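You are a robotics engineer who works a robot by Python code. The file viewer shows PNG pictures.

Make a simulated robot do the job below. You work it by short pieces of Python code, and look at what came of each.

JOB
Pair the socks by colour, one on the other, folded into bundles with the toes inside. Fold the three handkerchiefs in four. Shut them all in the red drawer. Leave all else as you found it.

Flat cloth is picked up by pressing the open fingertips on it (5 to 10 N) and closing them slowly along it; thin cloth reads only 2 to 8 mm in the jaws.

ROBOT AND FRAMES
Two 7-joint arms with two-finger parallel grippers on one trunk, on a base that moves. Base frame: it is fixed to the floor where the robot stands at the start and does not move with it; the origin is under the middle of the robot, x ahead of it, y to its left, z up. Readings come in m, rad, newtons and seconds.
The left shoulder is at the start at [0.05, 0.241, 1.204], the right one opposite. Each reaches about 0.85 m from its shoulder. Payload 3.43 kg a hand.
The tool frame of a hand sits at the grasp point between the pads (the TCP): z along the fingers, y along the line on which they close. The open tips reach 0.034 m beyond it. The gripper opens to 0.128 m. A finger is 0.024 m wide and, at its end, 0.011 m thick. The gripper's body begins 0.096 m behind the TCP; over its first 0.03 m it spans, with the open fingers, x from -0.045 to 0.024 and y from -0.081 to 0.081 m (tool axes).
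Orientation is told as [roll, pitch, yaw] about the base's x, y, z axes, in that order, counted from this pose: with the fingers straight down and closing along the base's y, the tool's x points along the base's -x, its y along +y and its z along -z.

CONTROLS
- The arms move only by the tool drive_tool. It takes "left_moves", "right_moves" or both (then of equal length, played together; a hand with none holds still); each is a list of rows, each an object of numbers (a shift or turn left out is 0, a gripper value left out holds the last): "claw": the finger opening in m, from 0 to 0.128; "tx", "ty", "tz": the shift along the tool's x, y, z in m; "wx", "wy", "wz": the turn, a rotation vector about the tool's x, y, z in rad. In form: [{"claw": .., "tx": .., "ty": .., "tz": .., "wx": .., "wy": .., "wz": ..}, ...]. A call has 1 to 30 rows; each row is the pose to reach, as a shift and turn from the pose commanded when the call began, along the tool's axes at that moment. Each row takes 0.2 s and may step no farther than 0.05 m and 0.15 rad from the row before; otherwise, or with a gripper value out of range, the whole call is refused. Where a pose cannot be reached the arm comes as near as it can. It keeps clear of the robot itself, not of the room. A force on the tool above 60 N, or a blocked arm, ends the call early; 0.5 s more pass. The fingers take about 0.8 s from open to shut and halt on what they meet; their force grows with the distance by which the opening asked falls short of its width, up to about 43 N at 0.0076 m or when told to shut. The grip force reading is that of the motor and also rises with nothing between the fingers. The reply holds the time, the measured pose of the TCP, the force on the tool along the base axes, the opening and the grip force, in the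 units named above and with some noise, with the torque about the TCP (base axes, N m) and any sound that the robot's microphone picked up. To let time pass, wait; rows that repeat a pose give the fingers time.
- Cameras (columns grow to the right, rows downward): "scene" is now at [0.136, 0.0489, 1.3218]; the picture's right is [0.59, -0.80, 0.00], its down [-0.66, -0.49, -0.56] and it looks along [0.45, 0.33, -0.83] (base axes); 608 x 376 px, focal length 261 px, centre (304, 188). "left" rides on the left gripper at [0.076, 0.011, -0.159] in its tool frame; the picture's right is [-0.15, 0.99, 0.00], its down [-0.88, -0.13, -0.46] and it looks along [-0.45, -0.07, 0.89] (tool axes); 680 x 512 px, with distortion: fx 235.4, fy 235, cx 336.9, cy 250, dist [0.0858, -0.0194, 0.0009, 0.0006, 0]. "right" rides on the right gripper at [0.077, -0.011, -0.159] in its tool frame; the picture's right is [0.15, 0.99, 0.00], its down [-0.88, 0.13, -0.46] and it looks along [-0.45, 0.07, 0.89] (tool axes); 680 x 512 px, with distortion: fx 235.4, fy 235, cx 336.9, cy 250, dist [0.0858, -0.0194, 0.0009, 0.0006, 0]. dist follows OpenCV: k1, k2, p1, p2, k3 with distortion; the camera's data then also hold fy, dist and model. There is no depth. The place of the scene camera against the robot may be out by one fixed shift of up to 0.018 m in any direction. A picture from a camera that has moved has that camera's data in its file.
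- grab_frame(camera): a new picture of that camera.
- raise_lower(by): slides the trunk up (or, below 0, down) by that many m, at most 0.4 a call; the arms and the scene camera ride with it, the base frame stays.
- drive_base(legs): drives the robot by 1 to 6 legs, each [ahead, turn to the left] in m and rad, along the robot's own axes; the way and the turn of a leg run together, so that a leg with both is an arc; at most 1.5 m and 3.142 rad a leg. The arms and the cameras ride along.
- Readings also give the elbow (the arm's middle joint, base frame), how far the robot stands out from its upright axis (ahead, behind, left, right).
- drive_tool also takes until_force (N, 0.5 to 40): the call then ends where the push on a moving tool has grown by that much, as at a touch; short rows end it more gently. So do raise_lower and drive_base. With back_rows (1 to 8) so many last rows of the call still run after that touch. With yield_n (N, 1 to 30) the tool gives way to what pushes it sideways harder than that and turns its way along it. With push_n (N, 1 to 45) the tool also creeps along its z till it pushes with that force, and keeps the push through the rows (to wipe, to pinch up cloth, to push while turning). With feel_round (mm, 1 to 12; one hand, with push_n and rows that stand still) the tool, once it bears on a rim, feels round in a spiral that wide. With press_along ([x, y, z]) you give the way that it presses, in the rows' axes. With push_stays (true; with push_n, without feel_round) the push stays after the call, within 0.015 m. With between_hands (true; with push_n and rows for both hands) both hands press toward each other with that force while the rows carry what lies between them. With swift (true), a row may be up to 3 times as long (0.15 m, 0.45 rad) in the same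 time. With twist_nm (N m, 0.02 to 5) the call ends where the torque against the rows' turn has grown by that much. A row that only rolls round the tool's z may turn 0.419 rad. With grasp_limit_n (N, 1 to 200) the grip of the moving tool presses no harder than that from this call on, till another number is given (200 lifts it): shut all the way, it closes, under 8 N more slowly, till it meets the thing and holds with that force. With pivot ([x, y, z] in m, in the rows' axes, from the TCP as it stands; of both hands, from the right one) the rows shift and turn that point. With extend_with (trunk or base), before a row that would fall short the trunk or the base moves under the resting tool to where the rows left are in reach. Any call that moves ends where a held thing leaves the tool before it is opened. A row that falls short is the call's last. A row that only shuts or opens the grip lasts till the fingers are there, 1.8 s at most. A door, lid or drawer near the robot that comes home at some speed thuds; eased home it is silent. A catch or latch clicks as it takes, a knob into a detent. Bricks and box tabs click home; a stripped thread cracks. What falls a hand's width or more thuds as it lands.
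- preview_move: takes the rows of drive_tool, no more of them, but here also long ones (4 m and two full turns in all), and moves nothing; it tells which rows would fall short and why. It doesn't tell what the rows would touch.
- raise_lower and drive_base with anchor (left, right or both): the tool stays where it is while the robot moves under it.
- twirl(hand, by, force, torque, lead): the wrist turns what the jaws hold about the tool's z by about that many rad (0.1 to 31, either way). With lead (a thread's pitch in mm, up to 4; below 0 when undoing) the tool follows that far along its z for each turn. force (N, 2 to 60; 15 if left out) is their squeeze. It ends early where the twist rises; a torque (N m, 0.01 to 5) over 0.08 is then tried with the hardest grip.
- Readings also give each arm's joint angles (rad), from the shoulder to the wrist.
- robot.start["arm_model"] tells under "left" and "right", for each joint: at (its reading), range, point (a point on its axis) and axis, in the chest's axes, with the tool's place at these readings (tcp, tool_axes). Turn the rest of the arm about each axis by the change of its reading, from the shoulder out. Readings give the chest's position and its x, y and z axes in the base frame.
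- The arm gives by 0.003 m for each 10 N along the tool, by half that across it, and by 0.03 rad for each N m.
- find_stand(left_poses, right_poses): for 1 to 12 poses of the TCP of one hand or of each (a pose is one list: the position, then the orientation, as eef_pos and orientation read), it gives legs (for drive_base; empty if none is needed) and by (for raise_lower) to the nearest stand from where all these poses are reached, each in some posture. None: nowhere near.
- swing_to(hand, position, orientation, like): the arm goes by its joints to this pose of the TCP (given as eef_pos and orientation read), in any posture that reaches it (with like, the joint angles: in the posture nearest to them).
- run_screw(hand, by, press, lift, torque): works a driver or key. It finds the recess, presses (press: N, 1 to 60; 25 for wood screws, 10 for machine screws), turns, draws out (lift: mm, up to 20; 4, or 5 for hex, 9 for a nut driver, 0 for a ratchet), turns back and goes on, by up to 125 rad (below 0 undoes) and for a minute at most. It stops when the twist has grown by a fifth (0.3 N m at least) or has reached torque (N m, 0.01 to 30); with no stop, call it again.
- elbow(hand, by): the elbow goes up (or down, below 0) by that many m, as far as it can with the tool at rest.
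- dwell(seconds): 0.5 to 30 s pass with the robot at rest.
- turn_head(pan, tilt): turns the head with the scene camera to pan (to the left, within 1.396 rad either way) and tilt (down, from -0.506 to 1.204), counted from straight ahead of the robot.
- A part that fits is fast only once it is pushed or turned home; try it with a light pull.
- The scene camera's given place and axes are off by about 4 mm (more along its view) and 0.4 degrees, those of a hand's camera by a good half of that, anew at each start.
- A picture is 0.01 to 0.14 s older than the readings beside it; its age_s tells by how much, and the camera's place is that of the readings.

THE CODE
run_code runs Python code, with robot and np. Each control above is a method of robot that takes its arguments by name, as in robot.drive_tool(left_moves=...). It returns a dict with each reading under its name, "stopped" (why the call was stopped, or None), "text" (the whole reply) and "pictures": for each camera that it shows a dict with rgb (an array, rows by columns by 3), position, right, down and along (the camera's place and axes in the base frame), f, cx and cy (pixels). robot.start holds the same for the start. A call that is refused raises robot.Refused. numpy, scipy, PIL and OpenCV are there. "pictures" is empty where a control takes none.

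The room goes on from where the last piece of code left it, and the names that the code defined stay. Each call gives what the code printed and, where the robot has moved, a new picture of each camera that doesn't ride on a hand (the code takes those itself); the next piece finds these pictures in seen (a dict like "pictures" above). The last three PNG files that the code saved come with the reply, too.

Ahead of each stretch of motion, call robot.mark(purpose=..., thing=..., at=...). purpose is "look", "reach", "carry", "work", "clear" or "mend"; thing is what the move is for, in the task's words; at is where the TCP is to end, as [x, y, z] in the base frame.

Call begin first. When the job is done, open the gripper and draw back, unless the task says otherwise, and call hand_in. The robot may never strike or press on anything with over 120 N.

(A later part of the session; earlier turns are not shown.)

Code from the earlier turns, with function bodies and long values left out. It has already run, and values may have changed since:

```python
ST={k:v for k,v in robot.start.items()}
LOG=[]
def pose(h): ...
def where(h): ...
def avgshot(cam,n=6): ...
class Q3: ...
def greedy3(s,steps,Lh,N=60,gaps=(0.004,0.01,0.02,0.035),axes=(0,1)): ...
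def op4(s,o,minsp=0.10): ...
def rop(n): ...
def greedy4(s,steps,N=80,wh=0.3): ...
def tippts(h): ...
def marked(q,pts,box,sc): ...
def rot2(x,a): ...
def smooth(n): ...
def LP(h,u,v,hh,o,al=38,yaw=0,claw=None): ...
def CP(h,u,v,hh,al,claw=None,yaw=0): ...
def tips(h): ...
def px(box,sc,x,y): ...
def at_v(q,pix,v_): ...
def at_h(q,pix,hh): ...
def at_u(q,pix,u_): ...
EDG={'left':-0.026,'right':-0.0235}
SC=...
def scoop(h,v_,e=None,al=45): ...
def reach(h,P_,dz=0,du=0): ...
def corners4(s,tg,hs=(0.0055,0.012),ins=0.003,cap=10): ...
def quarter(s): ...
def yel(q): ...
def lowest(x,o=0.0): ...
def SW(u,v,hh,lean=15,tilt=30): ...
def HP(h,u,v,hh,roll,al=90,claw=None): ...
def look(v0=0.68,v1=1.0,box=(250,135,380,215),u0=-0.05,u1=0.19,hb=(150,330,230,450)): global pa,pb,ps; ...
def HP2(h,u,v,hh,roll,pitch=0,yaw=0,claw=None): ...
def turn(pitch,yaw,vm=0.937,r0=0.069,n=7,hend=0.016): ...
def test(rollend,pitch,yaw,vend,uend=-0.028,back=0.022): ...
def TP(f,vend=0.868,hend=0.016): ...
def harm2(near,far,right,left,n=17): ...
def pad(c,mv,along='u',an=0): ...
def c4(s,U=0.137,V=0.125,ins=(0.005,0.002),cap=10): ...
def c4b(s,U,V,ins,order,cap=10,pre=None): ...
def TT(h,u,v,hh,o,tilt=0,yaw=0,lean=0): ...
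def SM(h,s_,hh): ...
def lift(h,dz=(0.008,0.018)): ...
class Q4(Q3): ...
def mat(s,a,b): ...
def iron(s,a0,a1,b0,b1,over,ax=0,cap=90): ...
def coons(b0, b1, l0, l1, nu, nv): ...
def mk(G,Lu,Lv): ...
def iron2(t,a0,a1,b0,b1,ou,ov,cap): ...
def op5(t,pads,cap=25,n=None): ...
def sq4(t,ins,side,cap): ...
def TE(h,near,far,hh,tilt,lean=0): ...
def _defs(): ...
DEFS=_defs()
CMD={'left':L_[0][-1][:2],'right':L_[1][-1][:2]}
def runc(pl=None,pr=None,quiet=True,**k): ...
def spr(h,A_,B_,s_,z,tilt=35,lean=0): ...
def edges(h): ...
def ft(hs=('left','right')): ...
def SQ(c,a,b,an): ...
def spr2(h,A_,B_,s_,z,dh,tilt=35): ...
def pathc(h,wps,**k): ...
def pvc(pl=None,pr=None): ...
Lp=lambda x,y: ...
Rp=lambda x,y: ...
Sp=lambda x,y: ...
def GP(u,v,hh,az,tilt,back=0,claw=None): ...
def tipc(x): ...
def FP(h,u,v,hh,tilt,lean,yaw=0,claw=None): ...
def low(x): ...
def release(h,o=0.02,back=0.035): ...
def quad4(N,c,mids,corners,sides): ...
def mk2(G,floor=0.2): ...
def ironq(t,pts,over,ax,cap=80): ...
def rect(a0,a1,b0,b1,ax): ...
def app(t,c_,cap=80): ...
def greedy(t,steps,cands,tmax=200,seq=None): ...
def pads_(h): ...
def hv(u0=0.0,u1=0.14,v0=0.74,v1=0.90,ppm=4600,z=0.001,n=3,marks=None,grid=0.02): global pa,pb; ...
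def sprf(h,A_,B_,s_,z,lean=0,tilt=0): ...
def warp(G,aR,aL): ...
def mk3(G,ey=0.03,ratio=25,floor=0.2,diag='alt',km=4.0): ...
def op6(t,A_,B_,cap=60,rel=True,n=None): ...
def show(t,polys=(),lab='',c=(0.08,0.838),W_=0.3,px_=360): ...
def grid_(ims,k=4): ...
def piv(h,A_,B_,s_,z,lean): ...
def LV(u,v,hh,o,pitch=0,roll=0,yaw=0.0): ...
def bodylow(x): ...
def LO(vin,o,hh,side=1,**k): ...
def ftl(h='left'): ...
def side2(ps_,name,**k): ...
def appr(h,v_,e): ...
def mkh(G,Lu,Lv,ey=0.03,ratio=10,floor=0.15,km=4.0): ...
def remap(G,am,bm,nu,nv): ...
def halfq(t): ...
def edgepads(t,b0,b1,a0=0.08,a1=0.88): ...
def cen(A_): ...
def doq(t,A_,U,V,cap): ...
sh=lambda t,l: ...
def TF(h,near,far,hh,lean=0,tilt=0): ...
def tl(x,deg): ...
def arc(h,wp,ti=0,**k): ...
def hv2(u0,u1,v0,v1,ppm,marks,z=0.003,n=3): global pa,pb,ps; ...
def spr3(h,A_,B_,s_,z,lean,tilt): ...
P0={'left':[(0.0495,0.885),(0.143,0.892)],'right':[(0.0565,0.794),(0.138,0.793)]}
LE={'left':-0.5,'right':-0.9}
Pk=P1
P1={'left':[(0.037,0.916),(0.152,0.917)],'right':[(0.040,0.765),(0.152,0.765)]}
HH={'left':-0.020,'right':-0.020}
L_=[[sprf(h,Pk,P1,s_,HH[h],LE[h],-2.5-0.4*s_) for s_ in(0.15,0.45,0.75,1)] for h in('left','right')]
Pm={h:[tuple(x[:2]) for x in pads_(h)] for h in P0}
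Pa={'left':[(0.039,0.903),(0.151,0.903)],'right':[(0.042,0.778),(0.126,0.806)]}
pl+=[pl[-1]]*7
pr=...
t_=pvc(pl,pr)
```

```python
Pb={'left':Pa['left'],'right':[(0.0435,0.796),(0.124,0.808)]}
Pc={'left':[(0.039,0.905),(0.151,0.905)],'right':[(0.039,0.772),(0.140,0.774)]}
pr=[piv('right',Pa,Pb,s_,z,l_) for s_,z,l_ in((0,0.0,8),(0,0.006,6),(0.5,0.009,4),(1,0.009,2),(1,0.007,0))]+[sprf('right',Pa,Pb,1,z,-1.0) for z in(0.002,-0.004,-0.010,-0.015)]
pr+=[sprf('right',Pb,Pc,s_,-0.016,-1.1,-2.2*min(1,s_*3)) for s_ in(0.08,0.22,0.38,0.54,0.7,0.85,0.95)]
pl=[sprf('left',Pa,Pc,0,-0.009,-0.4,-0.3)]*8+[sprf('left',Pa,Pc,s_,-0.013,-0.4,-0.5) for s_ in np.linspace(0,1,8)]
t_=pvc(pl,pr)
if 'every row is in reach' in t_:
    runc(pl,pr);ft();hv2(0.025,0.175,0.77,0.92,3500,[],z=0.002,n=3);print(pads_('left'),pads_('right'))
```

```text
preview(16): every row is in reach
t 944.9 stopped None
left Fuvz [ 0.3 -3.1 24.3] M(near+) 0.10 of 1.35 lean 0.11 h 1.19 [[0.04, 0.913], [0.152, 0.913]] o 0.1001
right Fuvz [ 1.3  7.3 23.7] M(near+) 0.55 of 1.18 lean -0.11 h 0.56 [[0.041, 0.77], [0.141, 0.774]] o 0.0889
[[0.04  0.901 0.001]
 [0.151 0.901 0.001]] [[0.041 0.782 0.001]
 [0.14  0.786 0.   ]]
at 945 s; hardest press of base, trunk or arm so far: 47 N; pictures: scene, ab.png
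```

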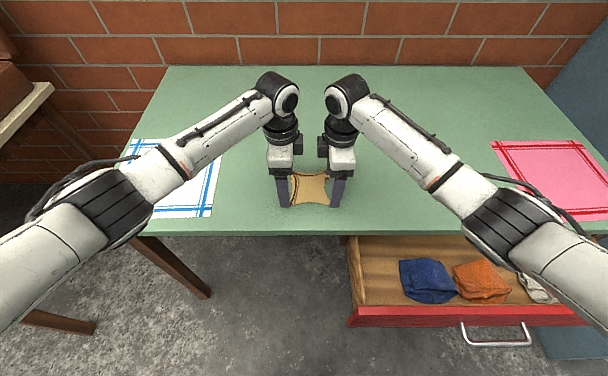

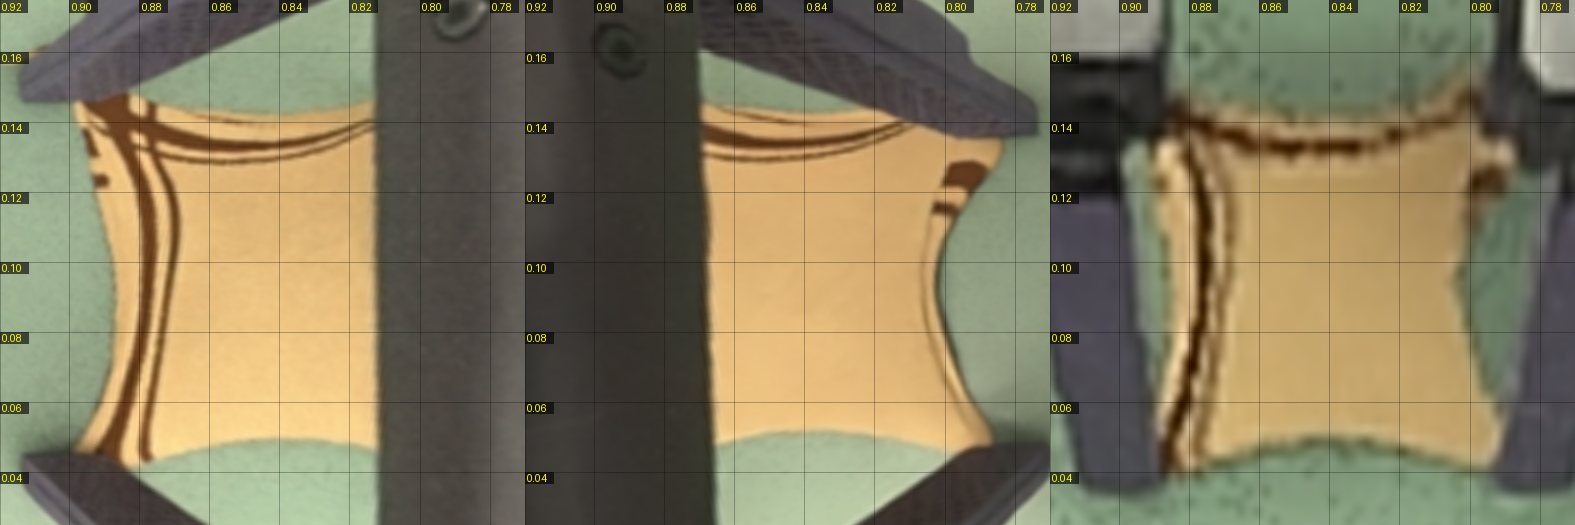

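```python
Pr={'left':[(0.042,0.898),(0.149,0.898)],'right':[(0.043,0.787),(0.138,0.790)]}
Ps={h:[(a-0.092,b) for a,b in Pr[h]] for h in Pr};L_=[]
def farp(h,A_,B_,s_,z,lean):
    a,b=np.array(A_[h]),np.array(B_[h]);q=a+(b-a)*s_;return TF(h,*q,z-np.radians(lean)*np.linalg.norm(q[1]-q[0])/2,lean)
Pc_={'left':Pc['left'],'right':[tuple(x) for x in np.array(Pb['right'])+(np.array(Pc['right'])-np.array(Pb['right']))*0.95]}
for h in('left','right'):
    x=[sprf(h,Pc_,Pr,s_,z,l_,t_) for s_,z,l_,t_ in((0.35,-0.011,-0.5,-0.8 if h=='right' else -0.3),(0.75,-0.006,-0.5,0),(1,-0.003,-1,0))]
    x+=[farp(h,Pr,Ps,0,-0.0015,l_) for l_ in(-3.5,-6)]+[farp(h,Pr,Ps,s_,-0.0012,-6) for s_ in(0.06,0.24,0.48,0.72,0.92,1)];L_.append(x)
robot.mark(purpose='carry',thing='yellow handkerchief: slide its fold over the table edge',at=[float(x) for x in L_[1][-1][0]])
runc(*L_);ft();hv2(-0.07,0.08,0.77,0.92,3500,[],z=0.003,n=3)
```

```text
t 947.5 stopped None
left Fuvz [ 2.2 -2.3  5.9] M(near+) -0.38 of 0.31 lean -5.34 h 6.91 [[-0.048, 0.909], [0.057, 0.909]] o 0.0943
right Fuvz [ 4.7 -0.6  4.7] M(near+) 0.82 of 0.22 lean -5.51 h 5.18 [[-0.048, 0.774], [0.046, 0.778]] o 0.0842
at 948 s; hardest press of base, trunk or arm so far: 47 N; pictures: scene, ab.png
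```

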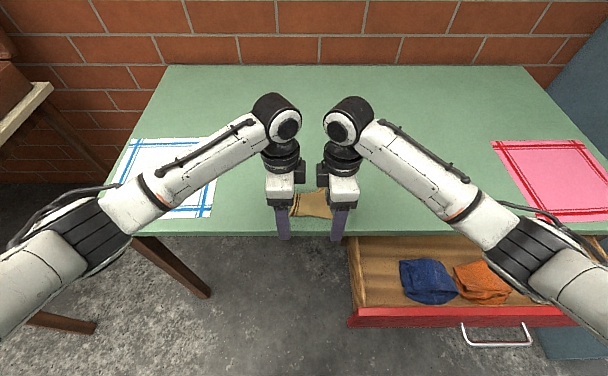

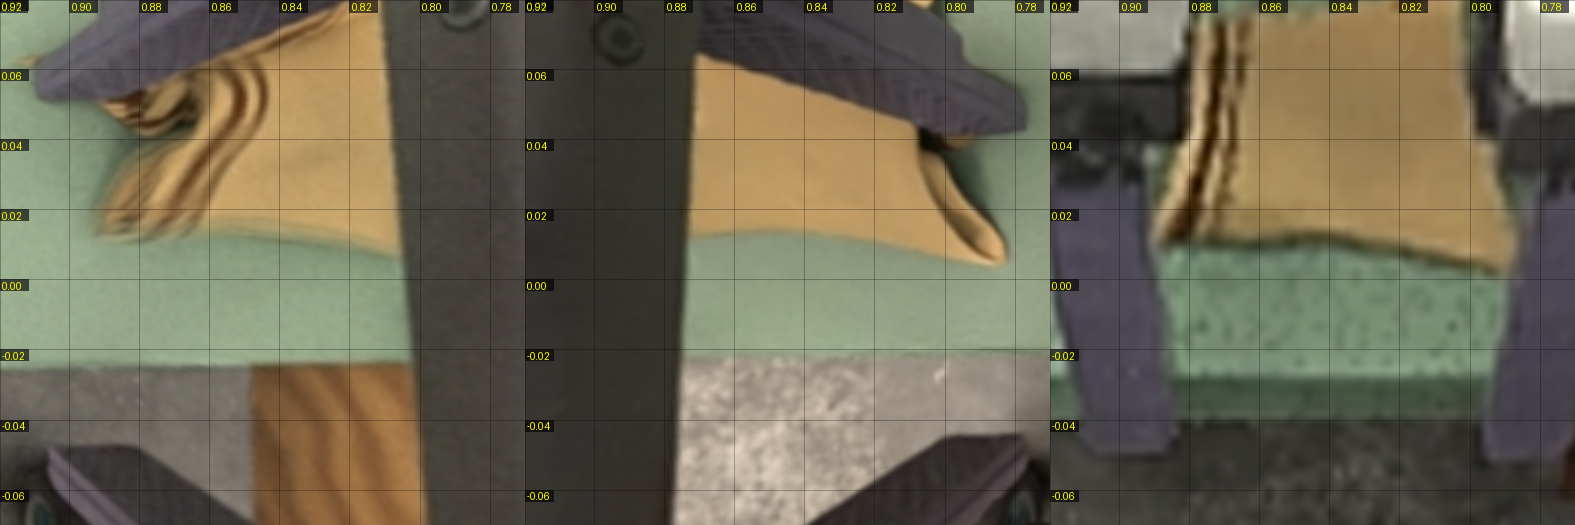

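```python
import time
print(ft())
for h in ('left','right'):
    print(h, where(h), pads_(h))
print(Pr); print(Ps)
print([k for k in DEFS][:200])
hv2(-0.06,0.2,0.72,0.98,2000,[])
```

```text
left Fuvz [ 2.2 -2.3  5.9] M(near+) -0.38 of 0.31 lean -5.34 h 6.91 [[-0.048, 0.909], [0.057, 0.909]] o 0.0943
right Fuvz [ 4.7 -0.6  4.7] M(near+) 0.82 of 0.22 lean -5.51 h 5.18 [[-0.048, 0.774], [0.046, 0.778]] o 0.0842
None
left [0.0044 0.8972 0.0069] [[-0.048  0.897  0.012]
 [ 0.057  0.897  0.002]]
right [-0.0013  0.7882  0.0052] [[-0.049  0.786  0.01 ]
 [ 0.046  0.789  0.001]]
{'left': [(0.042, 0.898), (0.149, 0.898)], 'right': [(0.043, 0.787), (0.138, 0.79)]}
{'left': [(-0.049999999999999996, 0.898), (0.056999999999999995, 0.898)], 'right': [(-0.049, 0.787), (0.04600000000000001, 0.79)]}
['Kd', 'ray', 'onz', 'proj', 'tri', 'crop', 'topview', 'rpy2R', 'R2rpy', 'fk', 'upd', 'pose', 'brief', 'row', 'T', 'UV', 'sim_legs', 'chest', 'ik', 'shot', 'path', 'rows_of', 'both', 'args', 'pv', 'run', 'f', 'px', 'tv', 'Rt', 'tip2tcp', 'W', 'where', 'simq', 'down', 'shift', 'patch', 'match', 'corr', 'scene', 'dirv', 'rot2', 'dense', 'sock', 'rect', 'sdf', 'clr', 'plan', 'overlay', 'hand_on', 'slide_path', 'closing', 'WL', 'uvh', 'triu', 'pinch_rows', 'arc', 'rb', 'body_overlay', 'montage', 'inrobot', 'trr', 'Ws', 'simseq', 'jpath', 'Wh', 'names', 'release_rows', 'greenness', 'edge_fit', 'sqfit', 'vline', 'press_path', 'lr', 'avgshot', 'hop', 'sidev', 'hop2', 'two', 'stretch', 'hop3', 'start_state', 'start_rat', 'arcpts', 'from_outline', 'mop', 'show', 'misfit', 'trial', 'trial2', 'clone', 'apply_op', 'rand_op', 'greedy', 'short', 'parse', 'ld', 'sheet', 'topimg', 'pairs', 'harm', 'band', 'greedy3', 'op4', 'rop', 'greedy4', 'tippts', 'marked', 'smooth', 'LP', 'CP', 'tips', 'at_v', 'at_h', 'at_u',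 'scoop', 'reach', 'corners4', 'quarter', 'yel', 'look', 'SW', 'lowest', 'HP', 'HP2', 'turn', 'test', 'TP', 'harm2', 'pad', 'c4', 'c4b', 'TT', 'SM', 'lift', 'mat', 'iron', 'coons', 'mk', 'iron2', 'op5', 'sq4', 'TE', 'edges']
at 948 s; hardest press of base, trunk or arm so far: 47 N; pictures: ab.png
```

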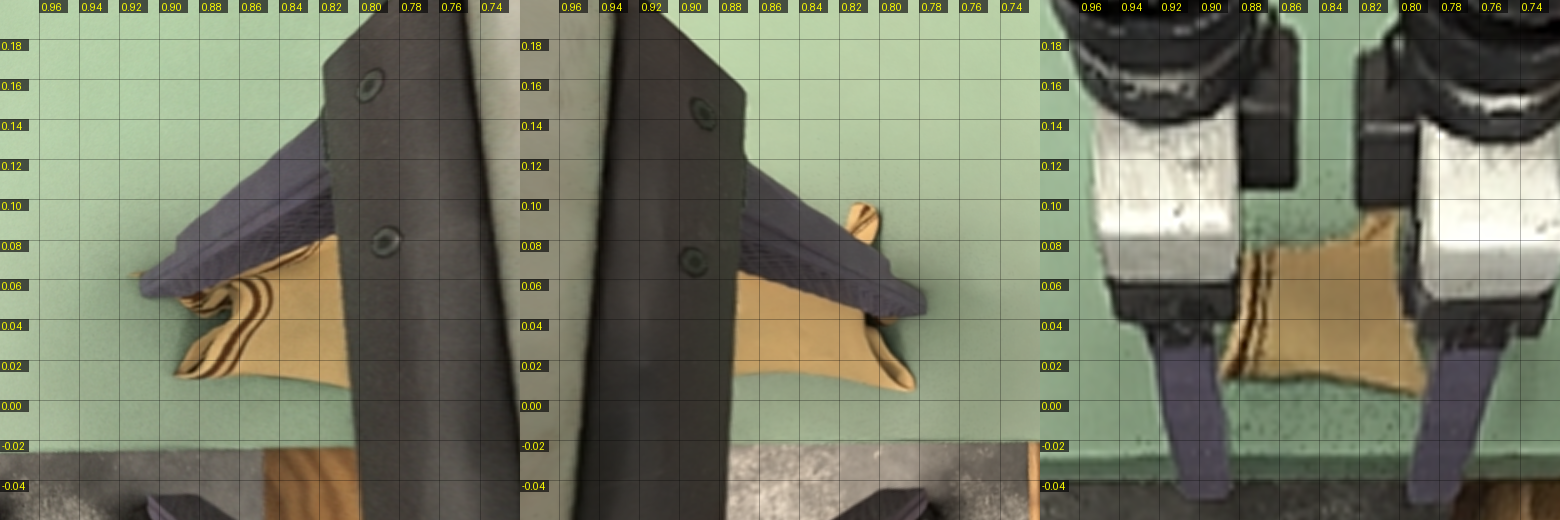

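```python
import inspect
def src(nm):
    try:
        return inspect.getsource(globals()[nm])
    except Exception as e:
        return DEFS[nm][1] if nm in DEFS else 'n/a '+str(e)
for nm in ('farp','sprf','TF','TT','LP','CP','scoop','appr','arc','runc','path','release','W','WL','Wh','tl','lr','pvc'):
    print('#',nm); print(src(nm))
pa=avgshot('left',3); pb=avgshot('right',3)
from PIL import Image
Image.fromarray(np.hstack([pa['rgb'],pb['rgb']]).astype(np.uint8)).save('raw.png')
```

```text
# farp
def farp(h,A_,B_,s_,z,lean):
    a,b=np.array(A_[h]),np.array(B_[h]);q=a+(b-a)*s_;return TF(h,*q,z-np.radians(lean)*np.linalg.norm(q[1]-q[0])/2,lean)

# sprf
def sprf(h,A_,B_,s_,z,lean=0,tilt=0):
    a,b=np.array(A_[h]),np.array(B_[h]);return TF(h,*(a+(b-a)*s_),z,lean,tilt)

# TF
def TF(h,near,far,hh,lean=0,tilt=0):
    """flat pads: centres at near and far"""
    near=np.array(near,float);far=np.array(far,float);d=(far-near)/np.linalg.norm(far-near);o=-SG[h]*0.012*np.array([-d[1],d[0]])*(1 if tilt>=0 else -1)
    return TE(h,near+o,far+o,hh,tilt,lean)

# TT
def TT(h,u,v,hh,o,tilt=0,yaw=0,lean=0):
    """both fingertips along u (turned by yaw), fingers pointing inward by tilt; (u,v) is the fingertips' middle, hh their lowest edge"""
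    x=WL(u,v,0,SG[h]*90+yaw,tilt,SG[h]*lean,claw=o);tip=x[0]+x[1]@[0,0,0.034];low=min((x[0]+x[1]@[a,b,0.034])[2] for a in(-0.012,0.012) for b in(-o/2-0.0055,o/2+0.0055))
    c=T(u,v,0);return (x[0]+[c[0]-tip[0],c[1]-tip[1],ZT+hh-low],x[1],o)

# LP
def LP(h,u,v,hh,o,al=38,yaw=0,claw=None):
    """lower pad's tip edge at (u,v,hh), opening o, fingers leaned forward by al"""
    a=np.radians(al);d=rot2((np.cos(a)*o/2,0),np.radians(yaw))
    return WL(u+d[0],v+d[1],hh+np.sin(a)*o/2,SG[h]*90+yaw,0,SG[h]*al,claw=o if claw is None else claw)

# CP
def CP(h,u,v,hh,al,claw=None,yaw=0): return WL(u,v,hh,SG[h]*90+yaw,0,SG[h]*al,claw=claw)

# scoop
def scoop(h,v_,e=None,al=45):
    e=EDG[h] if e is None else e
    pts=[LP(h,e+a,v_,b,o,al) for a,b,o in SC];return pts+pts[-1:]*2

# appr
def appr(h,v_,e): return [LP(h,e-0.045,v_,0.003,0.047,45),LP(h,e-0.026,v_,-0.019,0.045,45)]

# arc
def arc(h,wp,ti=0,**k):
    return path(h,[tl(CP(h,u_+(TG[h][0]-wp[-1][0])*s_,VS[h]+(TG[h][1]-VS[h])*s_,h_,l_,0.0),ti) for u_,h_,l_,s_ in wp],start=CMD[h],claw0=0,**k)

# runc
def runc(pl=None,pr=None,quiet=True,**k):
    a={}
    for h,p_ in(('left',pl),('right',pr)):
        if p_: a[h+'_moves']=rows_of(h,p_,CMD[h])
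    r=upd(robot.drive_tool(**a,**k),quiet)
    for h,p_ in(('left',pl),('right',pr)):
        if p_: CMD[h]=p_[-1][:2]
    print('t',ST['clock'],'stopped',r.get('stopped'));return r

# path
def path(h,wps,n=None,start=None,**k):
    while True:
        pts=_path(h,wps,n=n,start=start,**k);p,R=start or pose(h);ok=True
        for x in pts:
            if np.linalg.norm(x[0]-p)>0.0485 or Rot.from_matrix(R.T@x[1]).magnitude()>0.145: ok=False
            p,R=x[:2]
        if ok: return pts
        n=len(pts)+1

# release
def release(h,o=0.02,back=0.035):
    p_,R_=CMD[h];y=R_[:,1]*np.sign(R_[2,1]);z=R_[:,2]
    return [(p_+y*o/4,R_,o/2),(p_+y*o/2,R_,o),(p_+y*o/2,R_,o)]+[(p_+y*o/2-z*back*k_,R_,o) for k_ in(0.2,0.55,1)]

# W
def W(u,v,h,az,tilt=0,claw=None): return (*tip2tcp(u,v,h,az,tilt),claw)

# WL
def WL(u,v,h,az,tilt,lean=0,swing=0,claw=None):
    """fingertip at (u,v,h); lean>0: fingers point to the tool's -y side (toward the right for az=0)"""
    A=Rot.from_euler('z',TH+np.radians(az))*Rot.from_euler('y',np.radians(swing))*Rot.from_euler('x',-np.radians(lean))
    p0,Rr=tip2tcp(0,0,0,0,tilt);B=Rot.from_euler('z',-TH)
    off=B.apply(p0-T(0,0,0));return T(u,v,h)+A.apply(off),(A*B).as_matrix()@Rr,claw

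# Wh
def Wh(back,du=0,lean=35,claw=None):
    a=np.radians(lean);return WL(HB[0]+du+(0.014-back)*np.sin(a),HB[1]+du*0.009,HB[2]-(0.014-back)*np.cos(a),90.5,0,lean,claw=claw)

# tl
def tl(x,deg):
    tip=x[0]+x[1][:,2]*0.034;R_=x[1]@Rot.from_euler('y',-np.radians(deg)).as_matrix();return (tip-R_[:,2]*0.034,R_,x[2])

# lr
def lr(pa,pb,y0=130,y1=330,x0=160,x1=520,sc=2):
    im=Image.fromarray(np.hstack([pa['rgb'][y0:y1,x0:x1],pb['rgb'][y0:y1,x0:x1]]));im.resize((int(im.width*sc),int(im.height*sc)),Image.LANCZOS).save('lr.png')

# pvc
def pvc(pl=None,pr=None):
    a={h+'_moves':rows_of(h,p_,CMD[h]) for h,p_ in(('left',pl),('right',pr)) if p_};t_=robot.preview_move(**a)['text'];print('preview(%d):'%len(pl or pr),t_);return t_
at 948 s; hardest press of base, trunk or arm so far: 47 N; pictures: raw.png
```

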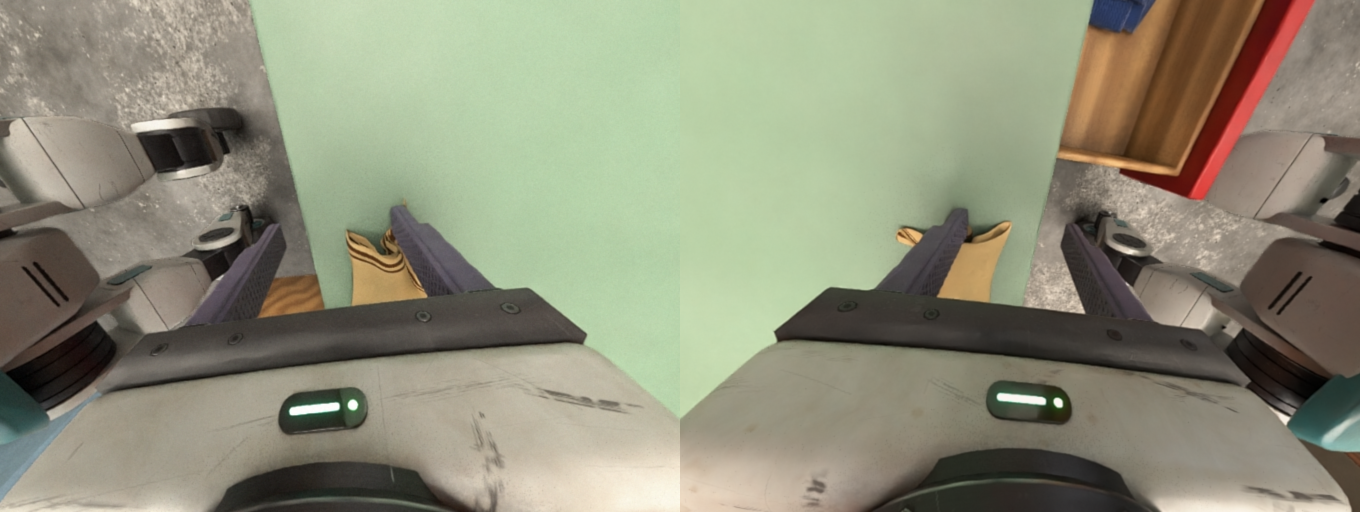

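```python
im=Image.fromarray(np.hstack([pa['rgb'][185:315,320:470],pb['rgb'][185:315,200:350]]).astype(np.uint8));im.resize((im.width*5,im.height*5),Image.LANCZOS).save('z.png')
ps=avgshot('scene',4)
im=Image.fromarray(ps['rgb'].astype(np.uint8));im.resize((im.width*2,im.height*2),Image.LANCZOS).save('s.png')
```

```text
at 948 s; hardest press of base, trunk or arm so far: 47 N; pictures: z.png, s.png
```

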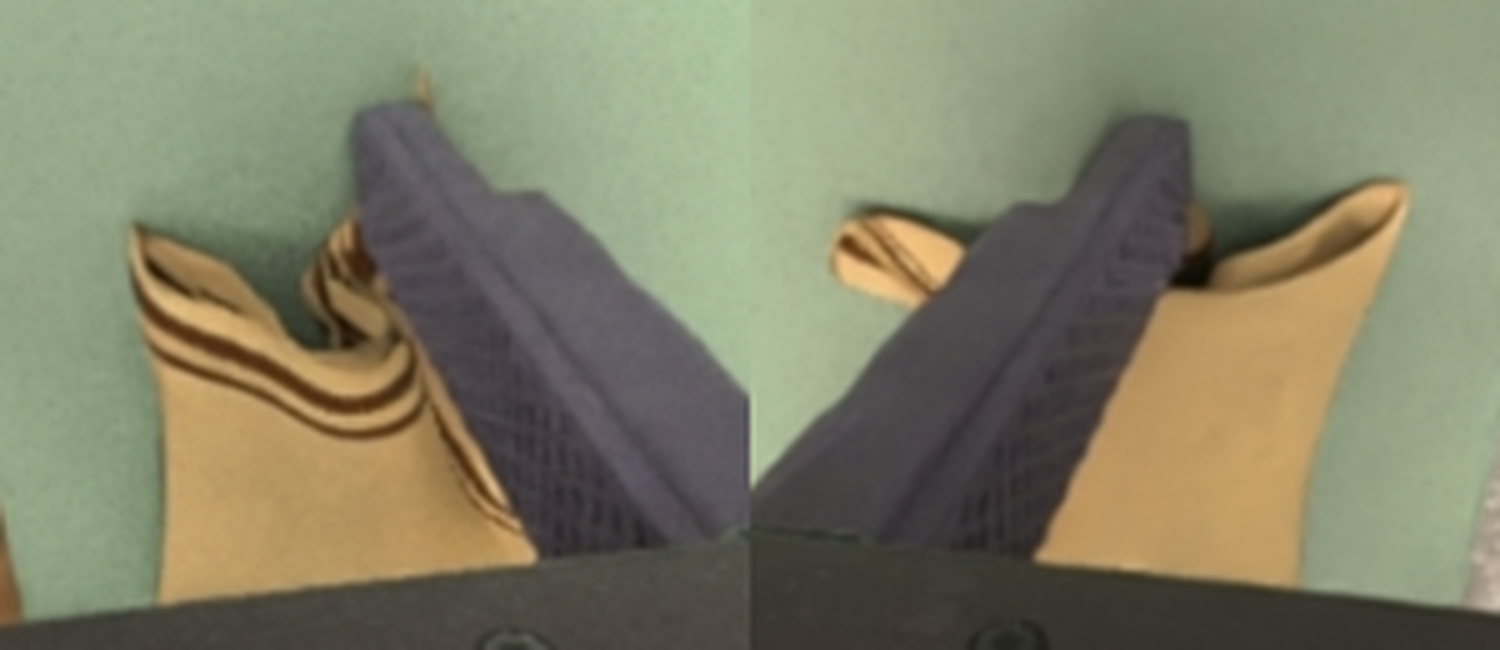

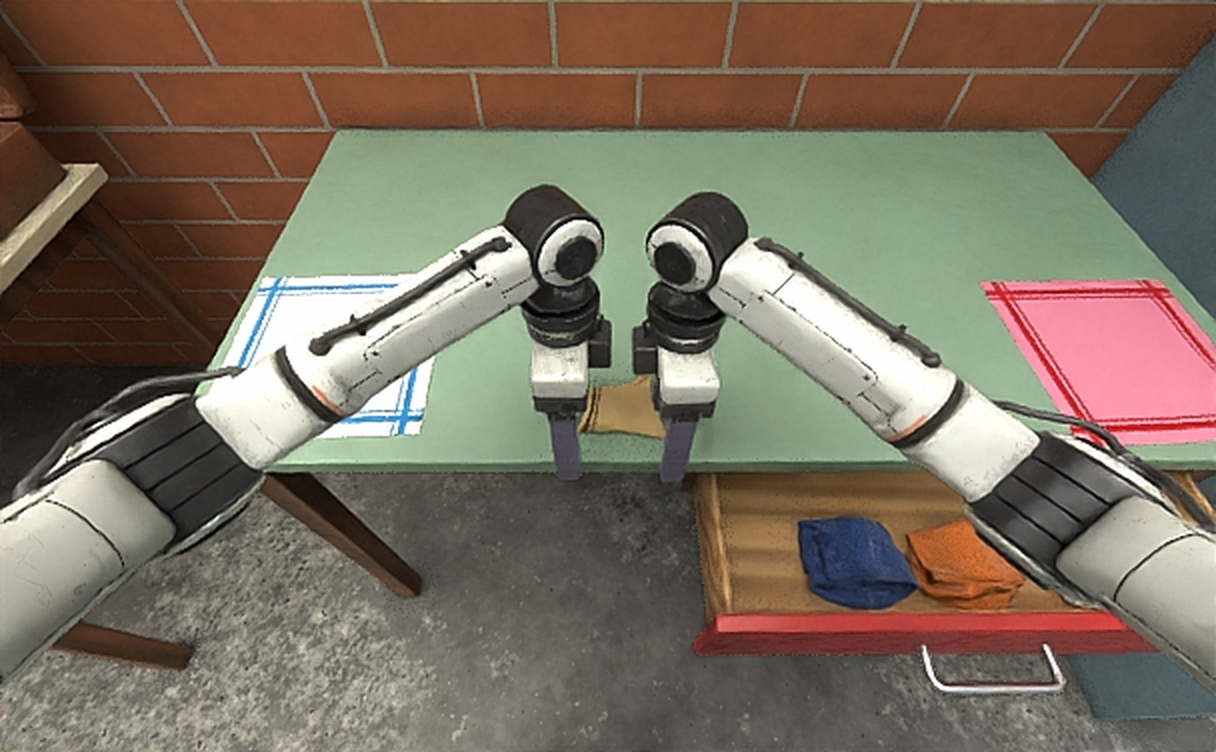

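```python
robot.mark(purpose='mend',thing='yellow handkerchief',at=[float(x) for x in farp('left',Pr,Ps,0.5,-0.0012,-6)[0]])
ss=np.linspace(1,0.5,9)[1:]
pl=[farp('left',Pr,Ps,s,-0.0012,-6) for s in ss];pr=[farp('right',Pr,Ps,s,-0.0012,-6) for s in ss]
pvc(pl,pr)
runc(pl,pr)
print(ft())
pa=avgshot('left',3); pb=avgshot('right',3)
im=Image.fromarray(np.hstack([pa['rgb'][185:315,270:470],pb['rgb'][185:315,200:400]]).astype(np.uint8));im.resize((im.width*4,im.height*4),Image.LANCZOS).save('z.png')
hv2(-0.06,0.2,0.72,0.98,2000,[])
```

```text
preview(8): every row is in reach
t 950.3 stopped None
left Fuvz [-0.9  0.4  5. ] M(near+) -0.48 of 0.27 lean -5.52 h 7.09 [[-0.004, 0.909], [0.103, 0.909]] o 0.0968
right Fuvz [ 3.1 -0.8  4.5] M(near+) 0.53 of 0.21 lean -5.63 h 5.29 [[-0.003, 0.775], [0.092, 0.778]] o 0.0842
None
at 950 s; hardest press of base, trunk or arm so far: 47 N; pictures: scene, z.png, ab.png
```

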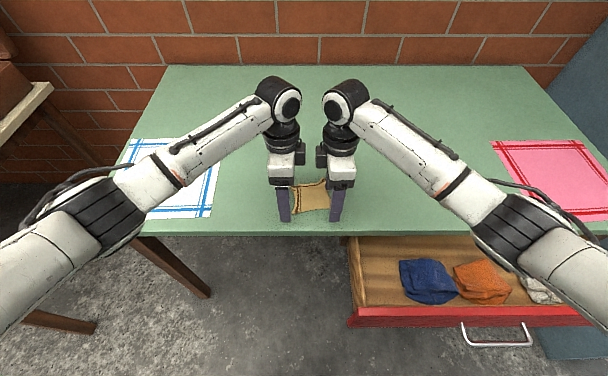

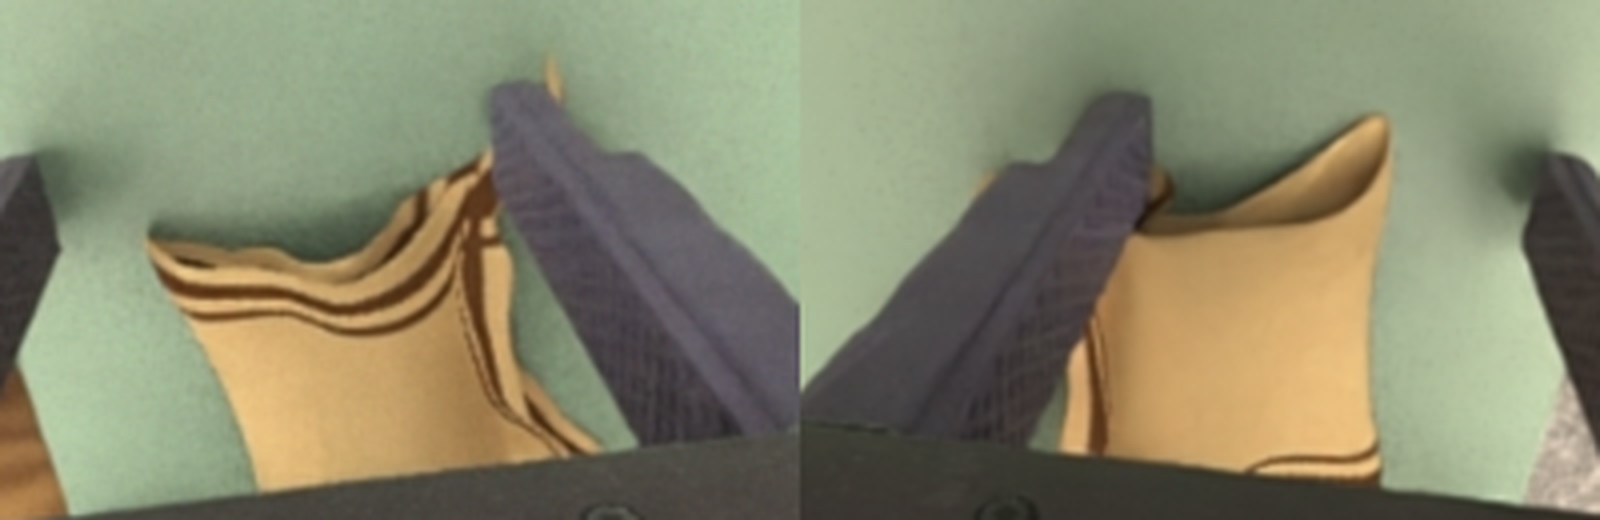

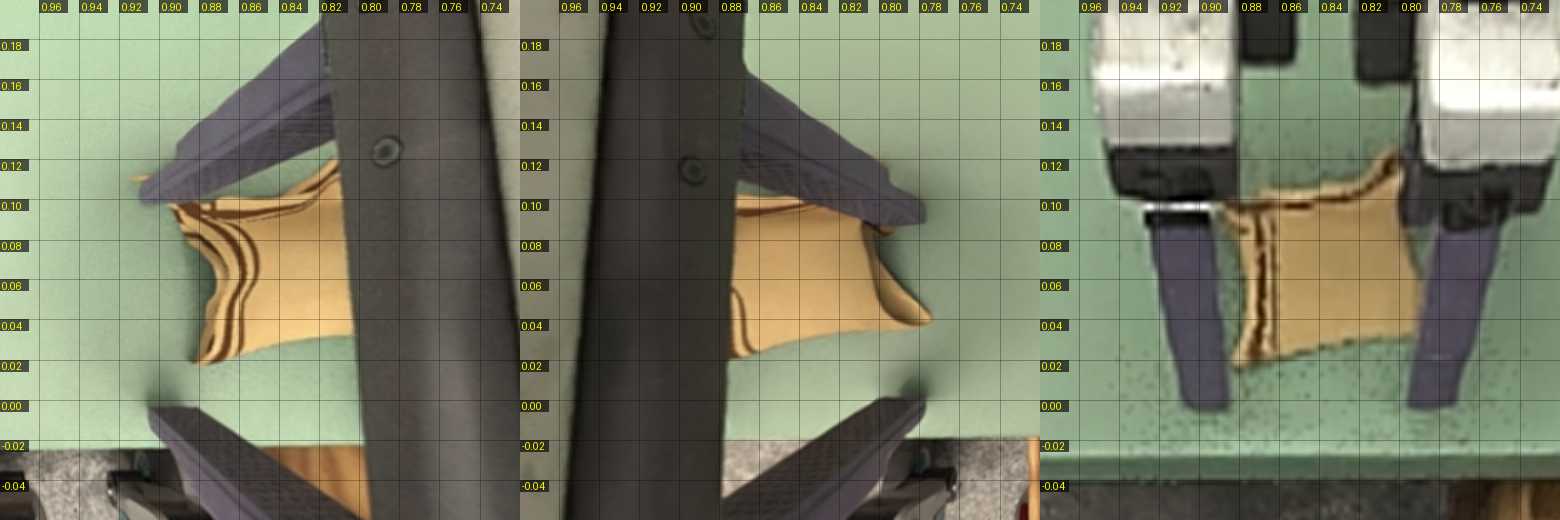

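```python
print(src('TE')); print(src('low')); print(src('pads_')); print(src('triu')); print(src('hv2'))
print(SC, EDG)
hv2(0.0,0.15,0.755,0.925,3000,[],z=0.003)
```

```text
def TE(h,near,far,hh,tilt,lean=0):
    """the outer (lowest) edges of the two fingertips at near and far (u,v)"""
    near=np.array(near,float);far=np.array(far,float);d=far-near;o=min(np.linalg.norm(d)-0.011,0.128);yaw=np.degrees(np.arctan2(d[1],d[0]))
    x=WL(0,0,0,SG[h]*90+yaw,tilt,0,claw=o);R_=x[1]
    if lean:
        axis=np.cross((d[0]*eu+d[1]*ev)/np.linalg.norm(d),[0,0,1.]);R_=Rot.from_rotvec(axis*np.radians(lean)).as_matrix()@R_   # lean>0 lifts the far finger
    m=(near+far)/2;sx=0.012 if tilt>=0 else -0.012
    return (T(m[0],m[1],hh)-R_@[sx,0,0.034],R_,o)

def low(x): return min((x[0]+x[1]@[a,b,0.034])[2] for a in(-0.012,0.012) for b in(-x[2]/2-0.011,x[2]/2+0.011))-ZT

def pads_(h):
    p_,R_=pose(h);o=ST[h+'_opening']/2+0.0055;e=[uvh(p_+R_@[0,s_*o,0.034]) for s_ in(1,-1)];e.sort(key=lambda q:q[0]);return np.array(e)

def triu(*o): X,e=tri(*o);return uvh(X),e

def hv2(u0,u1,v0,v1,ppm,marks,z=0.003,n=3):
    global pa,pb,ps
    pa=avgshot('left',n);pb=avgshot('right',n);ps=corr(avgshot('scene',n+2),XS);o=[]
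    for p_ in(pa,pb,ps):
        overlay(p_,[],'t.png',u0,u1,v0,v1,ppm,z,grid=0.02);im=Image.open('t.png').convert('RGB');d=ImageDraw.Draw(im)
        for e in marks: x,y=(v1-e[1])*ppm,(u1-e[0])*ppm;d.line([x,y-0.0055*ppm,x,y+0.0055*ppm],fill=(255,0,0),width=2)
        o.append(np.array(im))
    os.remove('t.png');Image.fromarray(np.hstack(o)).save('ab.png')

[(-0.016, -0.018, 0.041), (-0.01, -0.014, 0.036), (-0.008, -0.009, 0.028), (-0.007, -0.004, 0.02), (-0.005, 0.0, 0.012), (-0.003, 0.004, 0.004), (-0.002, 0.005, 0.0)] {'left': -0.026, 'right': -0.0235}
at 950 s; hardest press of base, trunk or arm so far: 47 N; pictures: ab.png
```

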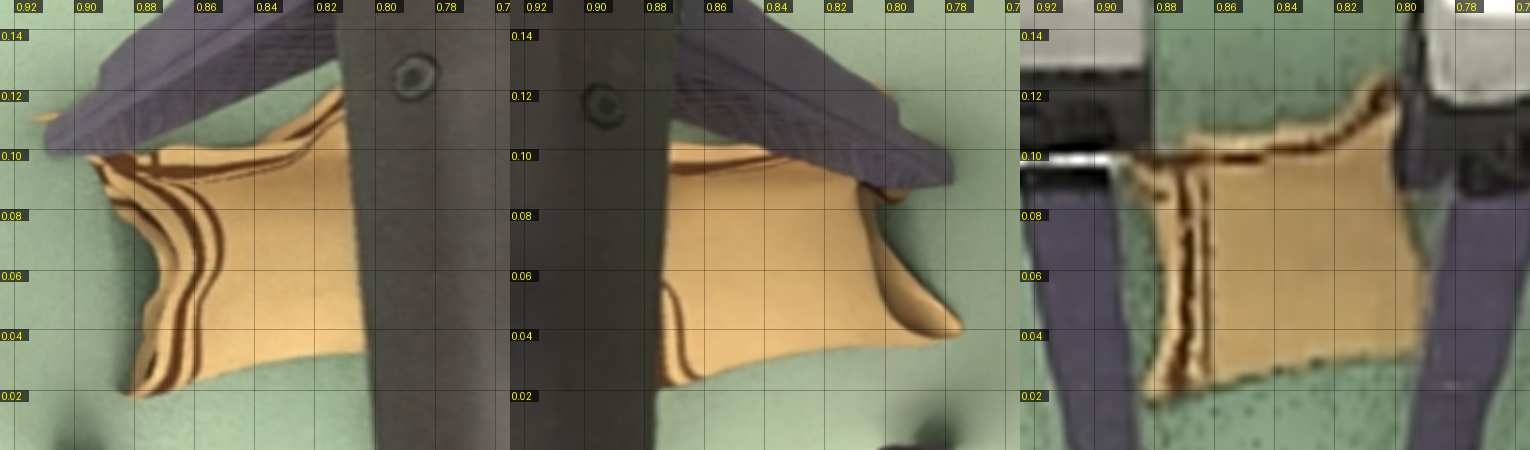

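```python
A0={h:np.array(Pr[h])+(np.array(Ps[h])-np.array(Pr[h]))*0.5 for h in Pr}
A1={'left':np.array([(0.0235,0.884),A0['left'][1]]),'right':np.array([(0.044,0.781),A0['right'][1]])}
L1={'left':-9,'right':-13}
def seq(h):
    o=[]
    for s,l in((0.2,0.6),(0.5,1),(0.8,1),(1,1)):
        o.append(farp(h,A0,A1,s,-0.0012,-6+(L1[h]+6)*l))
    for k,z in((0.65,-0.0012),(0.3,-0.0012),(0.1,-0.002)):
        o.append(farp(h,A0,A1,1,z,L1[h]*k))
    for z in(-0.005,-0.008,-0.008):
        o.append(sprf(h,A0,A1,1,z,-0.7,0))
    return o
pl,pr=seq('left'),seq('right')
print([round(low(x),4) for x in pl]);print([round(low(x),4) for x in pr])
pvc(pl,pr)
robot.mark(purpose='mend',thing='yellow handkerchief',at=[float(x) for x in pl[-1][0]])
runc(pl,pr)
print(ft())
hv2(0.0,0.15,0.755,0.925,3000,[],z=0.003)
```

```text
[np.float64(-0.0019), np.float64(-0.002), np.float64(-0.002), np.float64(-0.002), np.float64(-0.0018), np.float64(-0.0015), np.float64(-0.0021), np.float64(-0.0056), np.float64(-0.0086), np.float64(-0.0086)]
[np.float64(-0.0021), np.float64(-0.0024), np.float64(-0.0024), np.float64(-0.0024), np.float64(-0.002), np.float64(-0.0016), np.float64(-0.0021), np.float64(-0.0054), np.float64(-0.0084), np.float64(-0.0084)]
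preview(10): every row is in reach
t 952.2 stopped stopped in row 8 (right hand): the arm was blocked; the commanded pose is now the measured one
left Fuvz [-1.3 -0.5  2.2] M(near+) -0.50 of 0.09 lean -5.51 h 6.01 [[0.022, 0.895], [0.101, 0.909]] o 0.0698
right Fuvz [ 2.8 -2.9  4.1] M(near+) 0.34 of 0.10 lean -8.38 h 4.38 [[0.047, 0.769], [0.094, 0.778]] o 0.0374
None
at 952 s; hardest press of base, trunk or arm so far: 47 N; pictures: scene, ab.png
```

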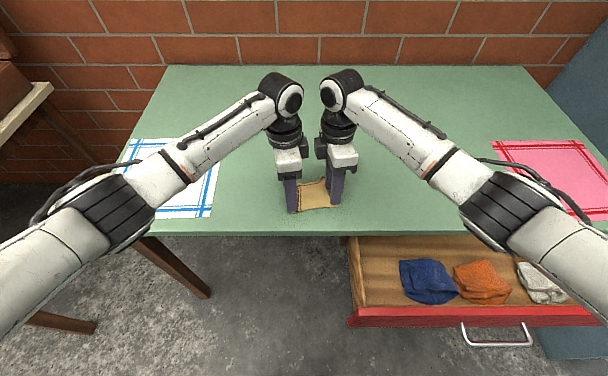

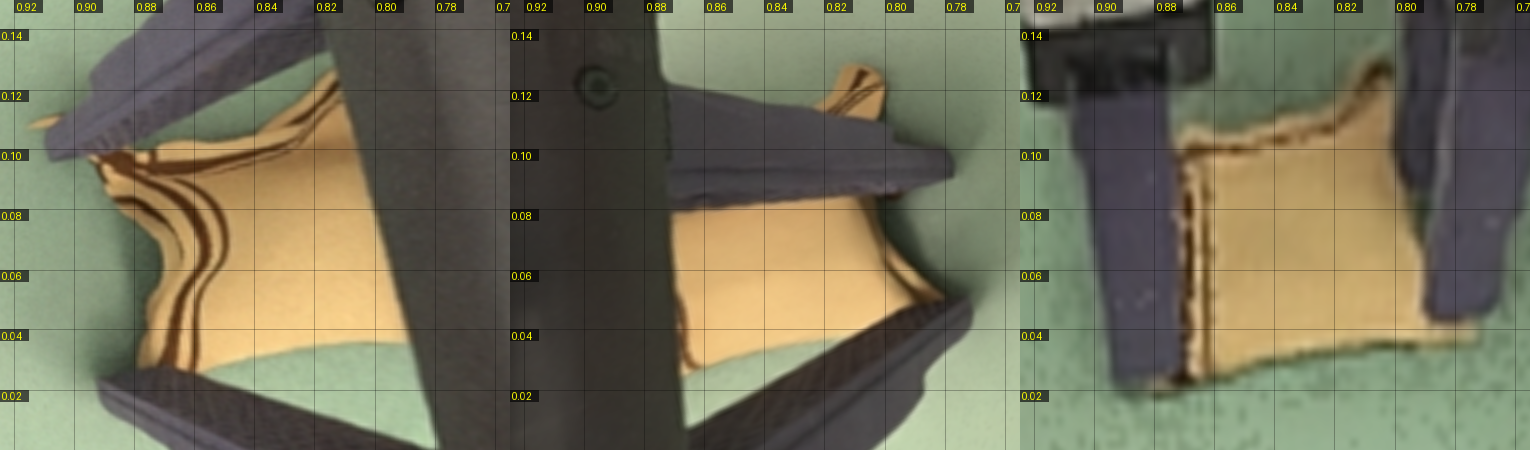

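```python
print(type(LOG), len(LOG))
try: print(str(LOG[-1])[:1500])
except Exception as e: print(e)
print(ST['text'][:1800] if 'text' in ST else [k for k in ST])
for h in ('left','right'): CMD[h]=pose(h); print(h,pads_(h), np.round(ST[h+'_joints'],2) if h+'_joints' in ST else '')
ps=avgshot('scene',4)
im=Image.fromarray(ps['rgb'][50:240,220:410].astype(np.uint8));im.resize((im.width*5,im.height*5),Image.LANCZOS).save('s.png')
```

```text
<class 'list'> 263
clock: 952.2
left_eef_pos: [0.5775, 0.9332, 0.8199]
left_orientation: [-0.096, -0.004, -1.314]
left_force: [-1.3, -0.6, 2.2]
left_ft_torque: [0.19, -0.41, 0.33]
left_opening: 0.0698
left_gripper_force: 0.1
left_joint angles: [0.969, 0.091, -1.009, 1.096, 0.897, -1.717, -0.602]
left_elbow: [0.362, 1.123, 1.04]
right_eef_pos: [0.5924, 0.8298, 0.818]
right_orientation: [0.145, 0.002, 1.84]
right_force: [3.0, -2.7, 4.1]
right_ft_torque: [0.62, 0.47, -0.23]
right_opening: 0.0374
right_gripper_force: 0.2
right_joint angles: [0.979, 0.047, -0.953, 0.986, 0.84, -1.772, -1.028]
right_elbow: [0.407, 0.633, 1.043]
left joints allow a turn about the tool's z of: [2.443, -2.793]
right joints allow a turn about the tool's z of: [2.793, -2.094]
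trunk travel left (down, up): [-0.378, 0.023]
robot x, y, heading: [0.0726, 0.8492, 0.087]
stands out: [0.6, 0.28, 0.33, 0.32]
chest position: [0.0725, 0.8441, 1.2068]
chest axes: [[0.9961, 0.0877, 0.0007], [-0.0877, 0.9961, 0.0002], [-0.0007, -0.0002, 1.0]]
head pan, tilt: [0.0, 0.949]
hardest press of base, trunk or arm so far: 47 N
stops so far: 2
stopped in row 8 (right hand): the arm was blocked; the commanded pose is now the measured one
clock: 952.2
left_eef_pos: [0.5775, 0.9332, 0.8199]
left_orientation: [-0.096, -0.004, -1.314]
left_force: [-1.3, -0.6, 2.2]
left_ft_torque: [0.19, -0.41, 0.33]
left_opening: 0.0698
left_gripper_force: 0.1
left_joint angles: [0.969, 0.091, -1.009, 1.096, 0.897, -1.717, -0.602]
left_elbow: [0.362, 1.123, 1.04]
right_eef_pos: [0.5924, 0.8298, 0.818]
right_orientation: [0.145, 0.002, 1.84]
right_force: [3.0, -2.7, 4.1]
right_ft_torque: [0.62, 0.47, -0.23]
right_opening: 0.0374
right_gripper_force: 0.2
right_joint angles: [0.979, 0.047, -0.953, 0.986, 0.84, -1.772, -1.028]
right_elbow: [0.407, 0.633, 1.043]
left joints allow a turn about the tool's z of: [2.443, -2.793]
right joints allow a turn about the tool's z of: [2.793, -2.094]
trunk travel left (down, up): [-0.378, 0.023]
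robot x, y, heading: [0.0726, 0.8492, 0.087]
stands out: [0.6, 0.28, 0.33, 0.32]
chest position: [0.0725, 0.8441, 1.2068]
chest axes: [[0.9961, 0.0877, 0.0007], [-0.0877, 0.9961, 0.0002], [-0.0007, -0.0002, 1.0]]
head pan, tilt: [0.0, 0.949]
hardest press of base, trunk or arm so far: 47 N
stops so far: 2
stopped in row 8 (right hand): the arm was blocked; the commanded pose is now the measured one
left [[0.024 0.883 0.01 ]
 [0.103 0.897 0.002]] 
right [[0.045 0.781 0.008]
 [0.092 0.79  0.001]]
at 952 s; hardest press of base, trunk or arm so far: 47 N; pictures: s.png
```

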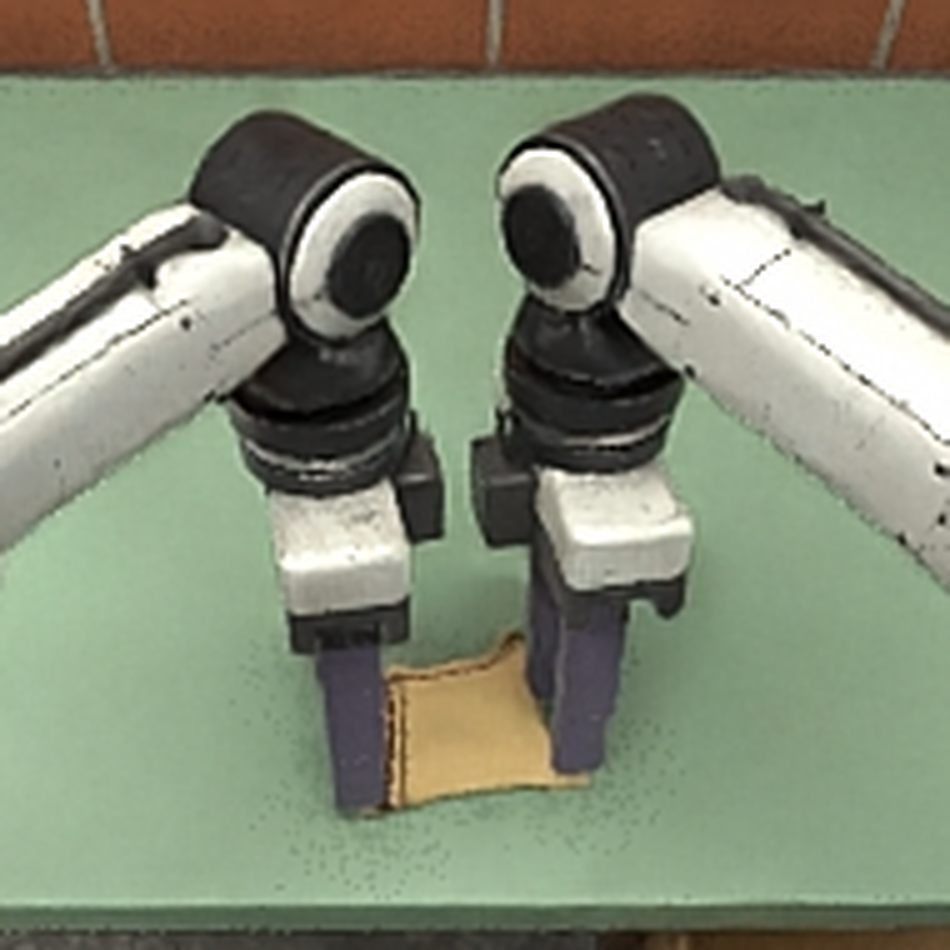

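```python
def farp2(h,Q,z,lean,tilt):
    q=np.array(Q[h]);return TF(h,*q,z-np.radians(lean)*np.linalg.norm(q[1]-q[0])/2,lean,tilt)
def seq(h):
    o=[]
    for k,z,t in((0.6,-0.0015,1.5),(0.4,-0.0018,2.5),(0.2,-0.002,2.5)):
        o.append(farp2(h,A1,z,L1[h]*k,t))
    for z in(-0.004,-0.007,-0.009,-0.009):
        o.append(sprf(h,A0,A1,1,z,-0.7,2.5))
    return o
pl,pr=seq('left'),seq('right')
pvc(pl,pr)
runc(pl,pr)
print(ft())
hv2(0.0,0.15,0.755,0.925,3000,[],z=0.003)
```

```text
preview(7): every row is in reach
t 954.1 stopped None
left Fuvz [-0.2 -0.1 19.3] M(near+) -0.27 of 0.77 lean 0.29 h 0.50 [[0.025, 0.896], [0.103, 0.91]] o 0.0688
right Fuvz [ 4.9 -3.6 20.5] M(near+) 1.36 of 0.50 lean -0.40 h -0.27 [[0.048, 0.769], [0.095, 0.777]] o 0.0374
None
at 954 s; hardest press of base, trunk or arm so far: 47 N; pictures: scene, ab.png
```

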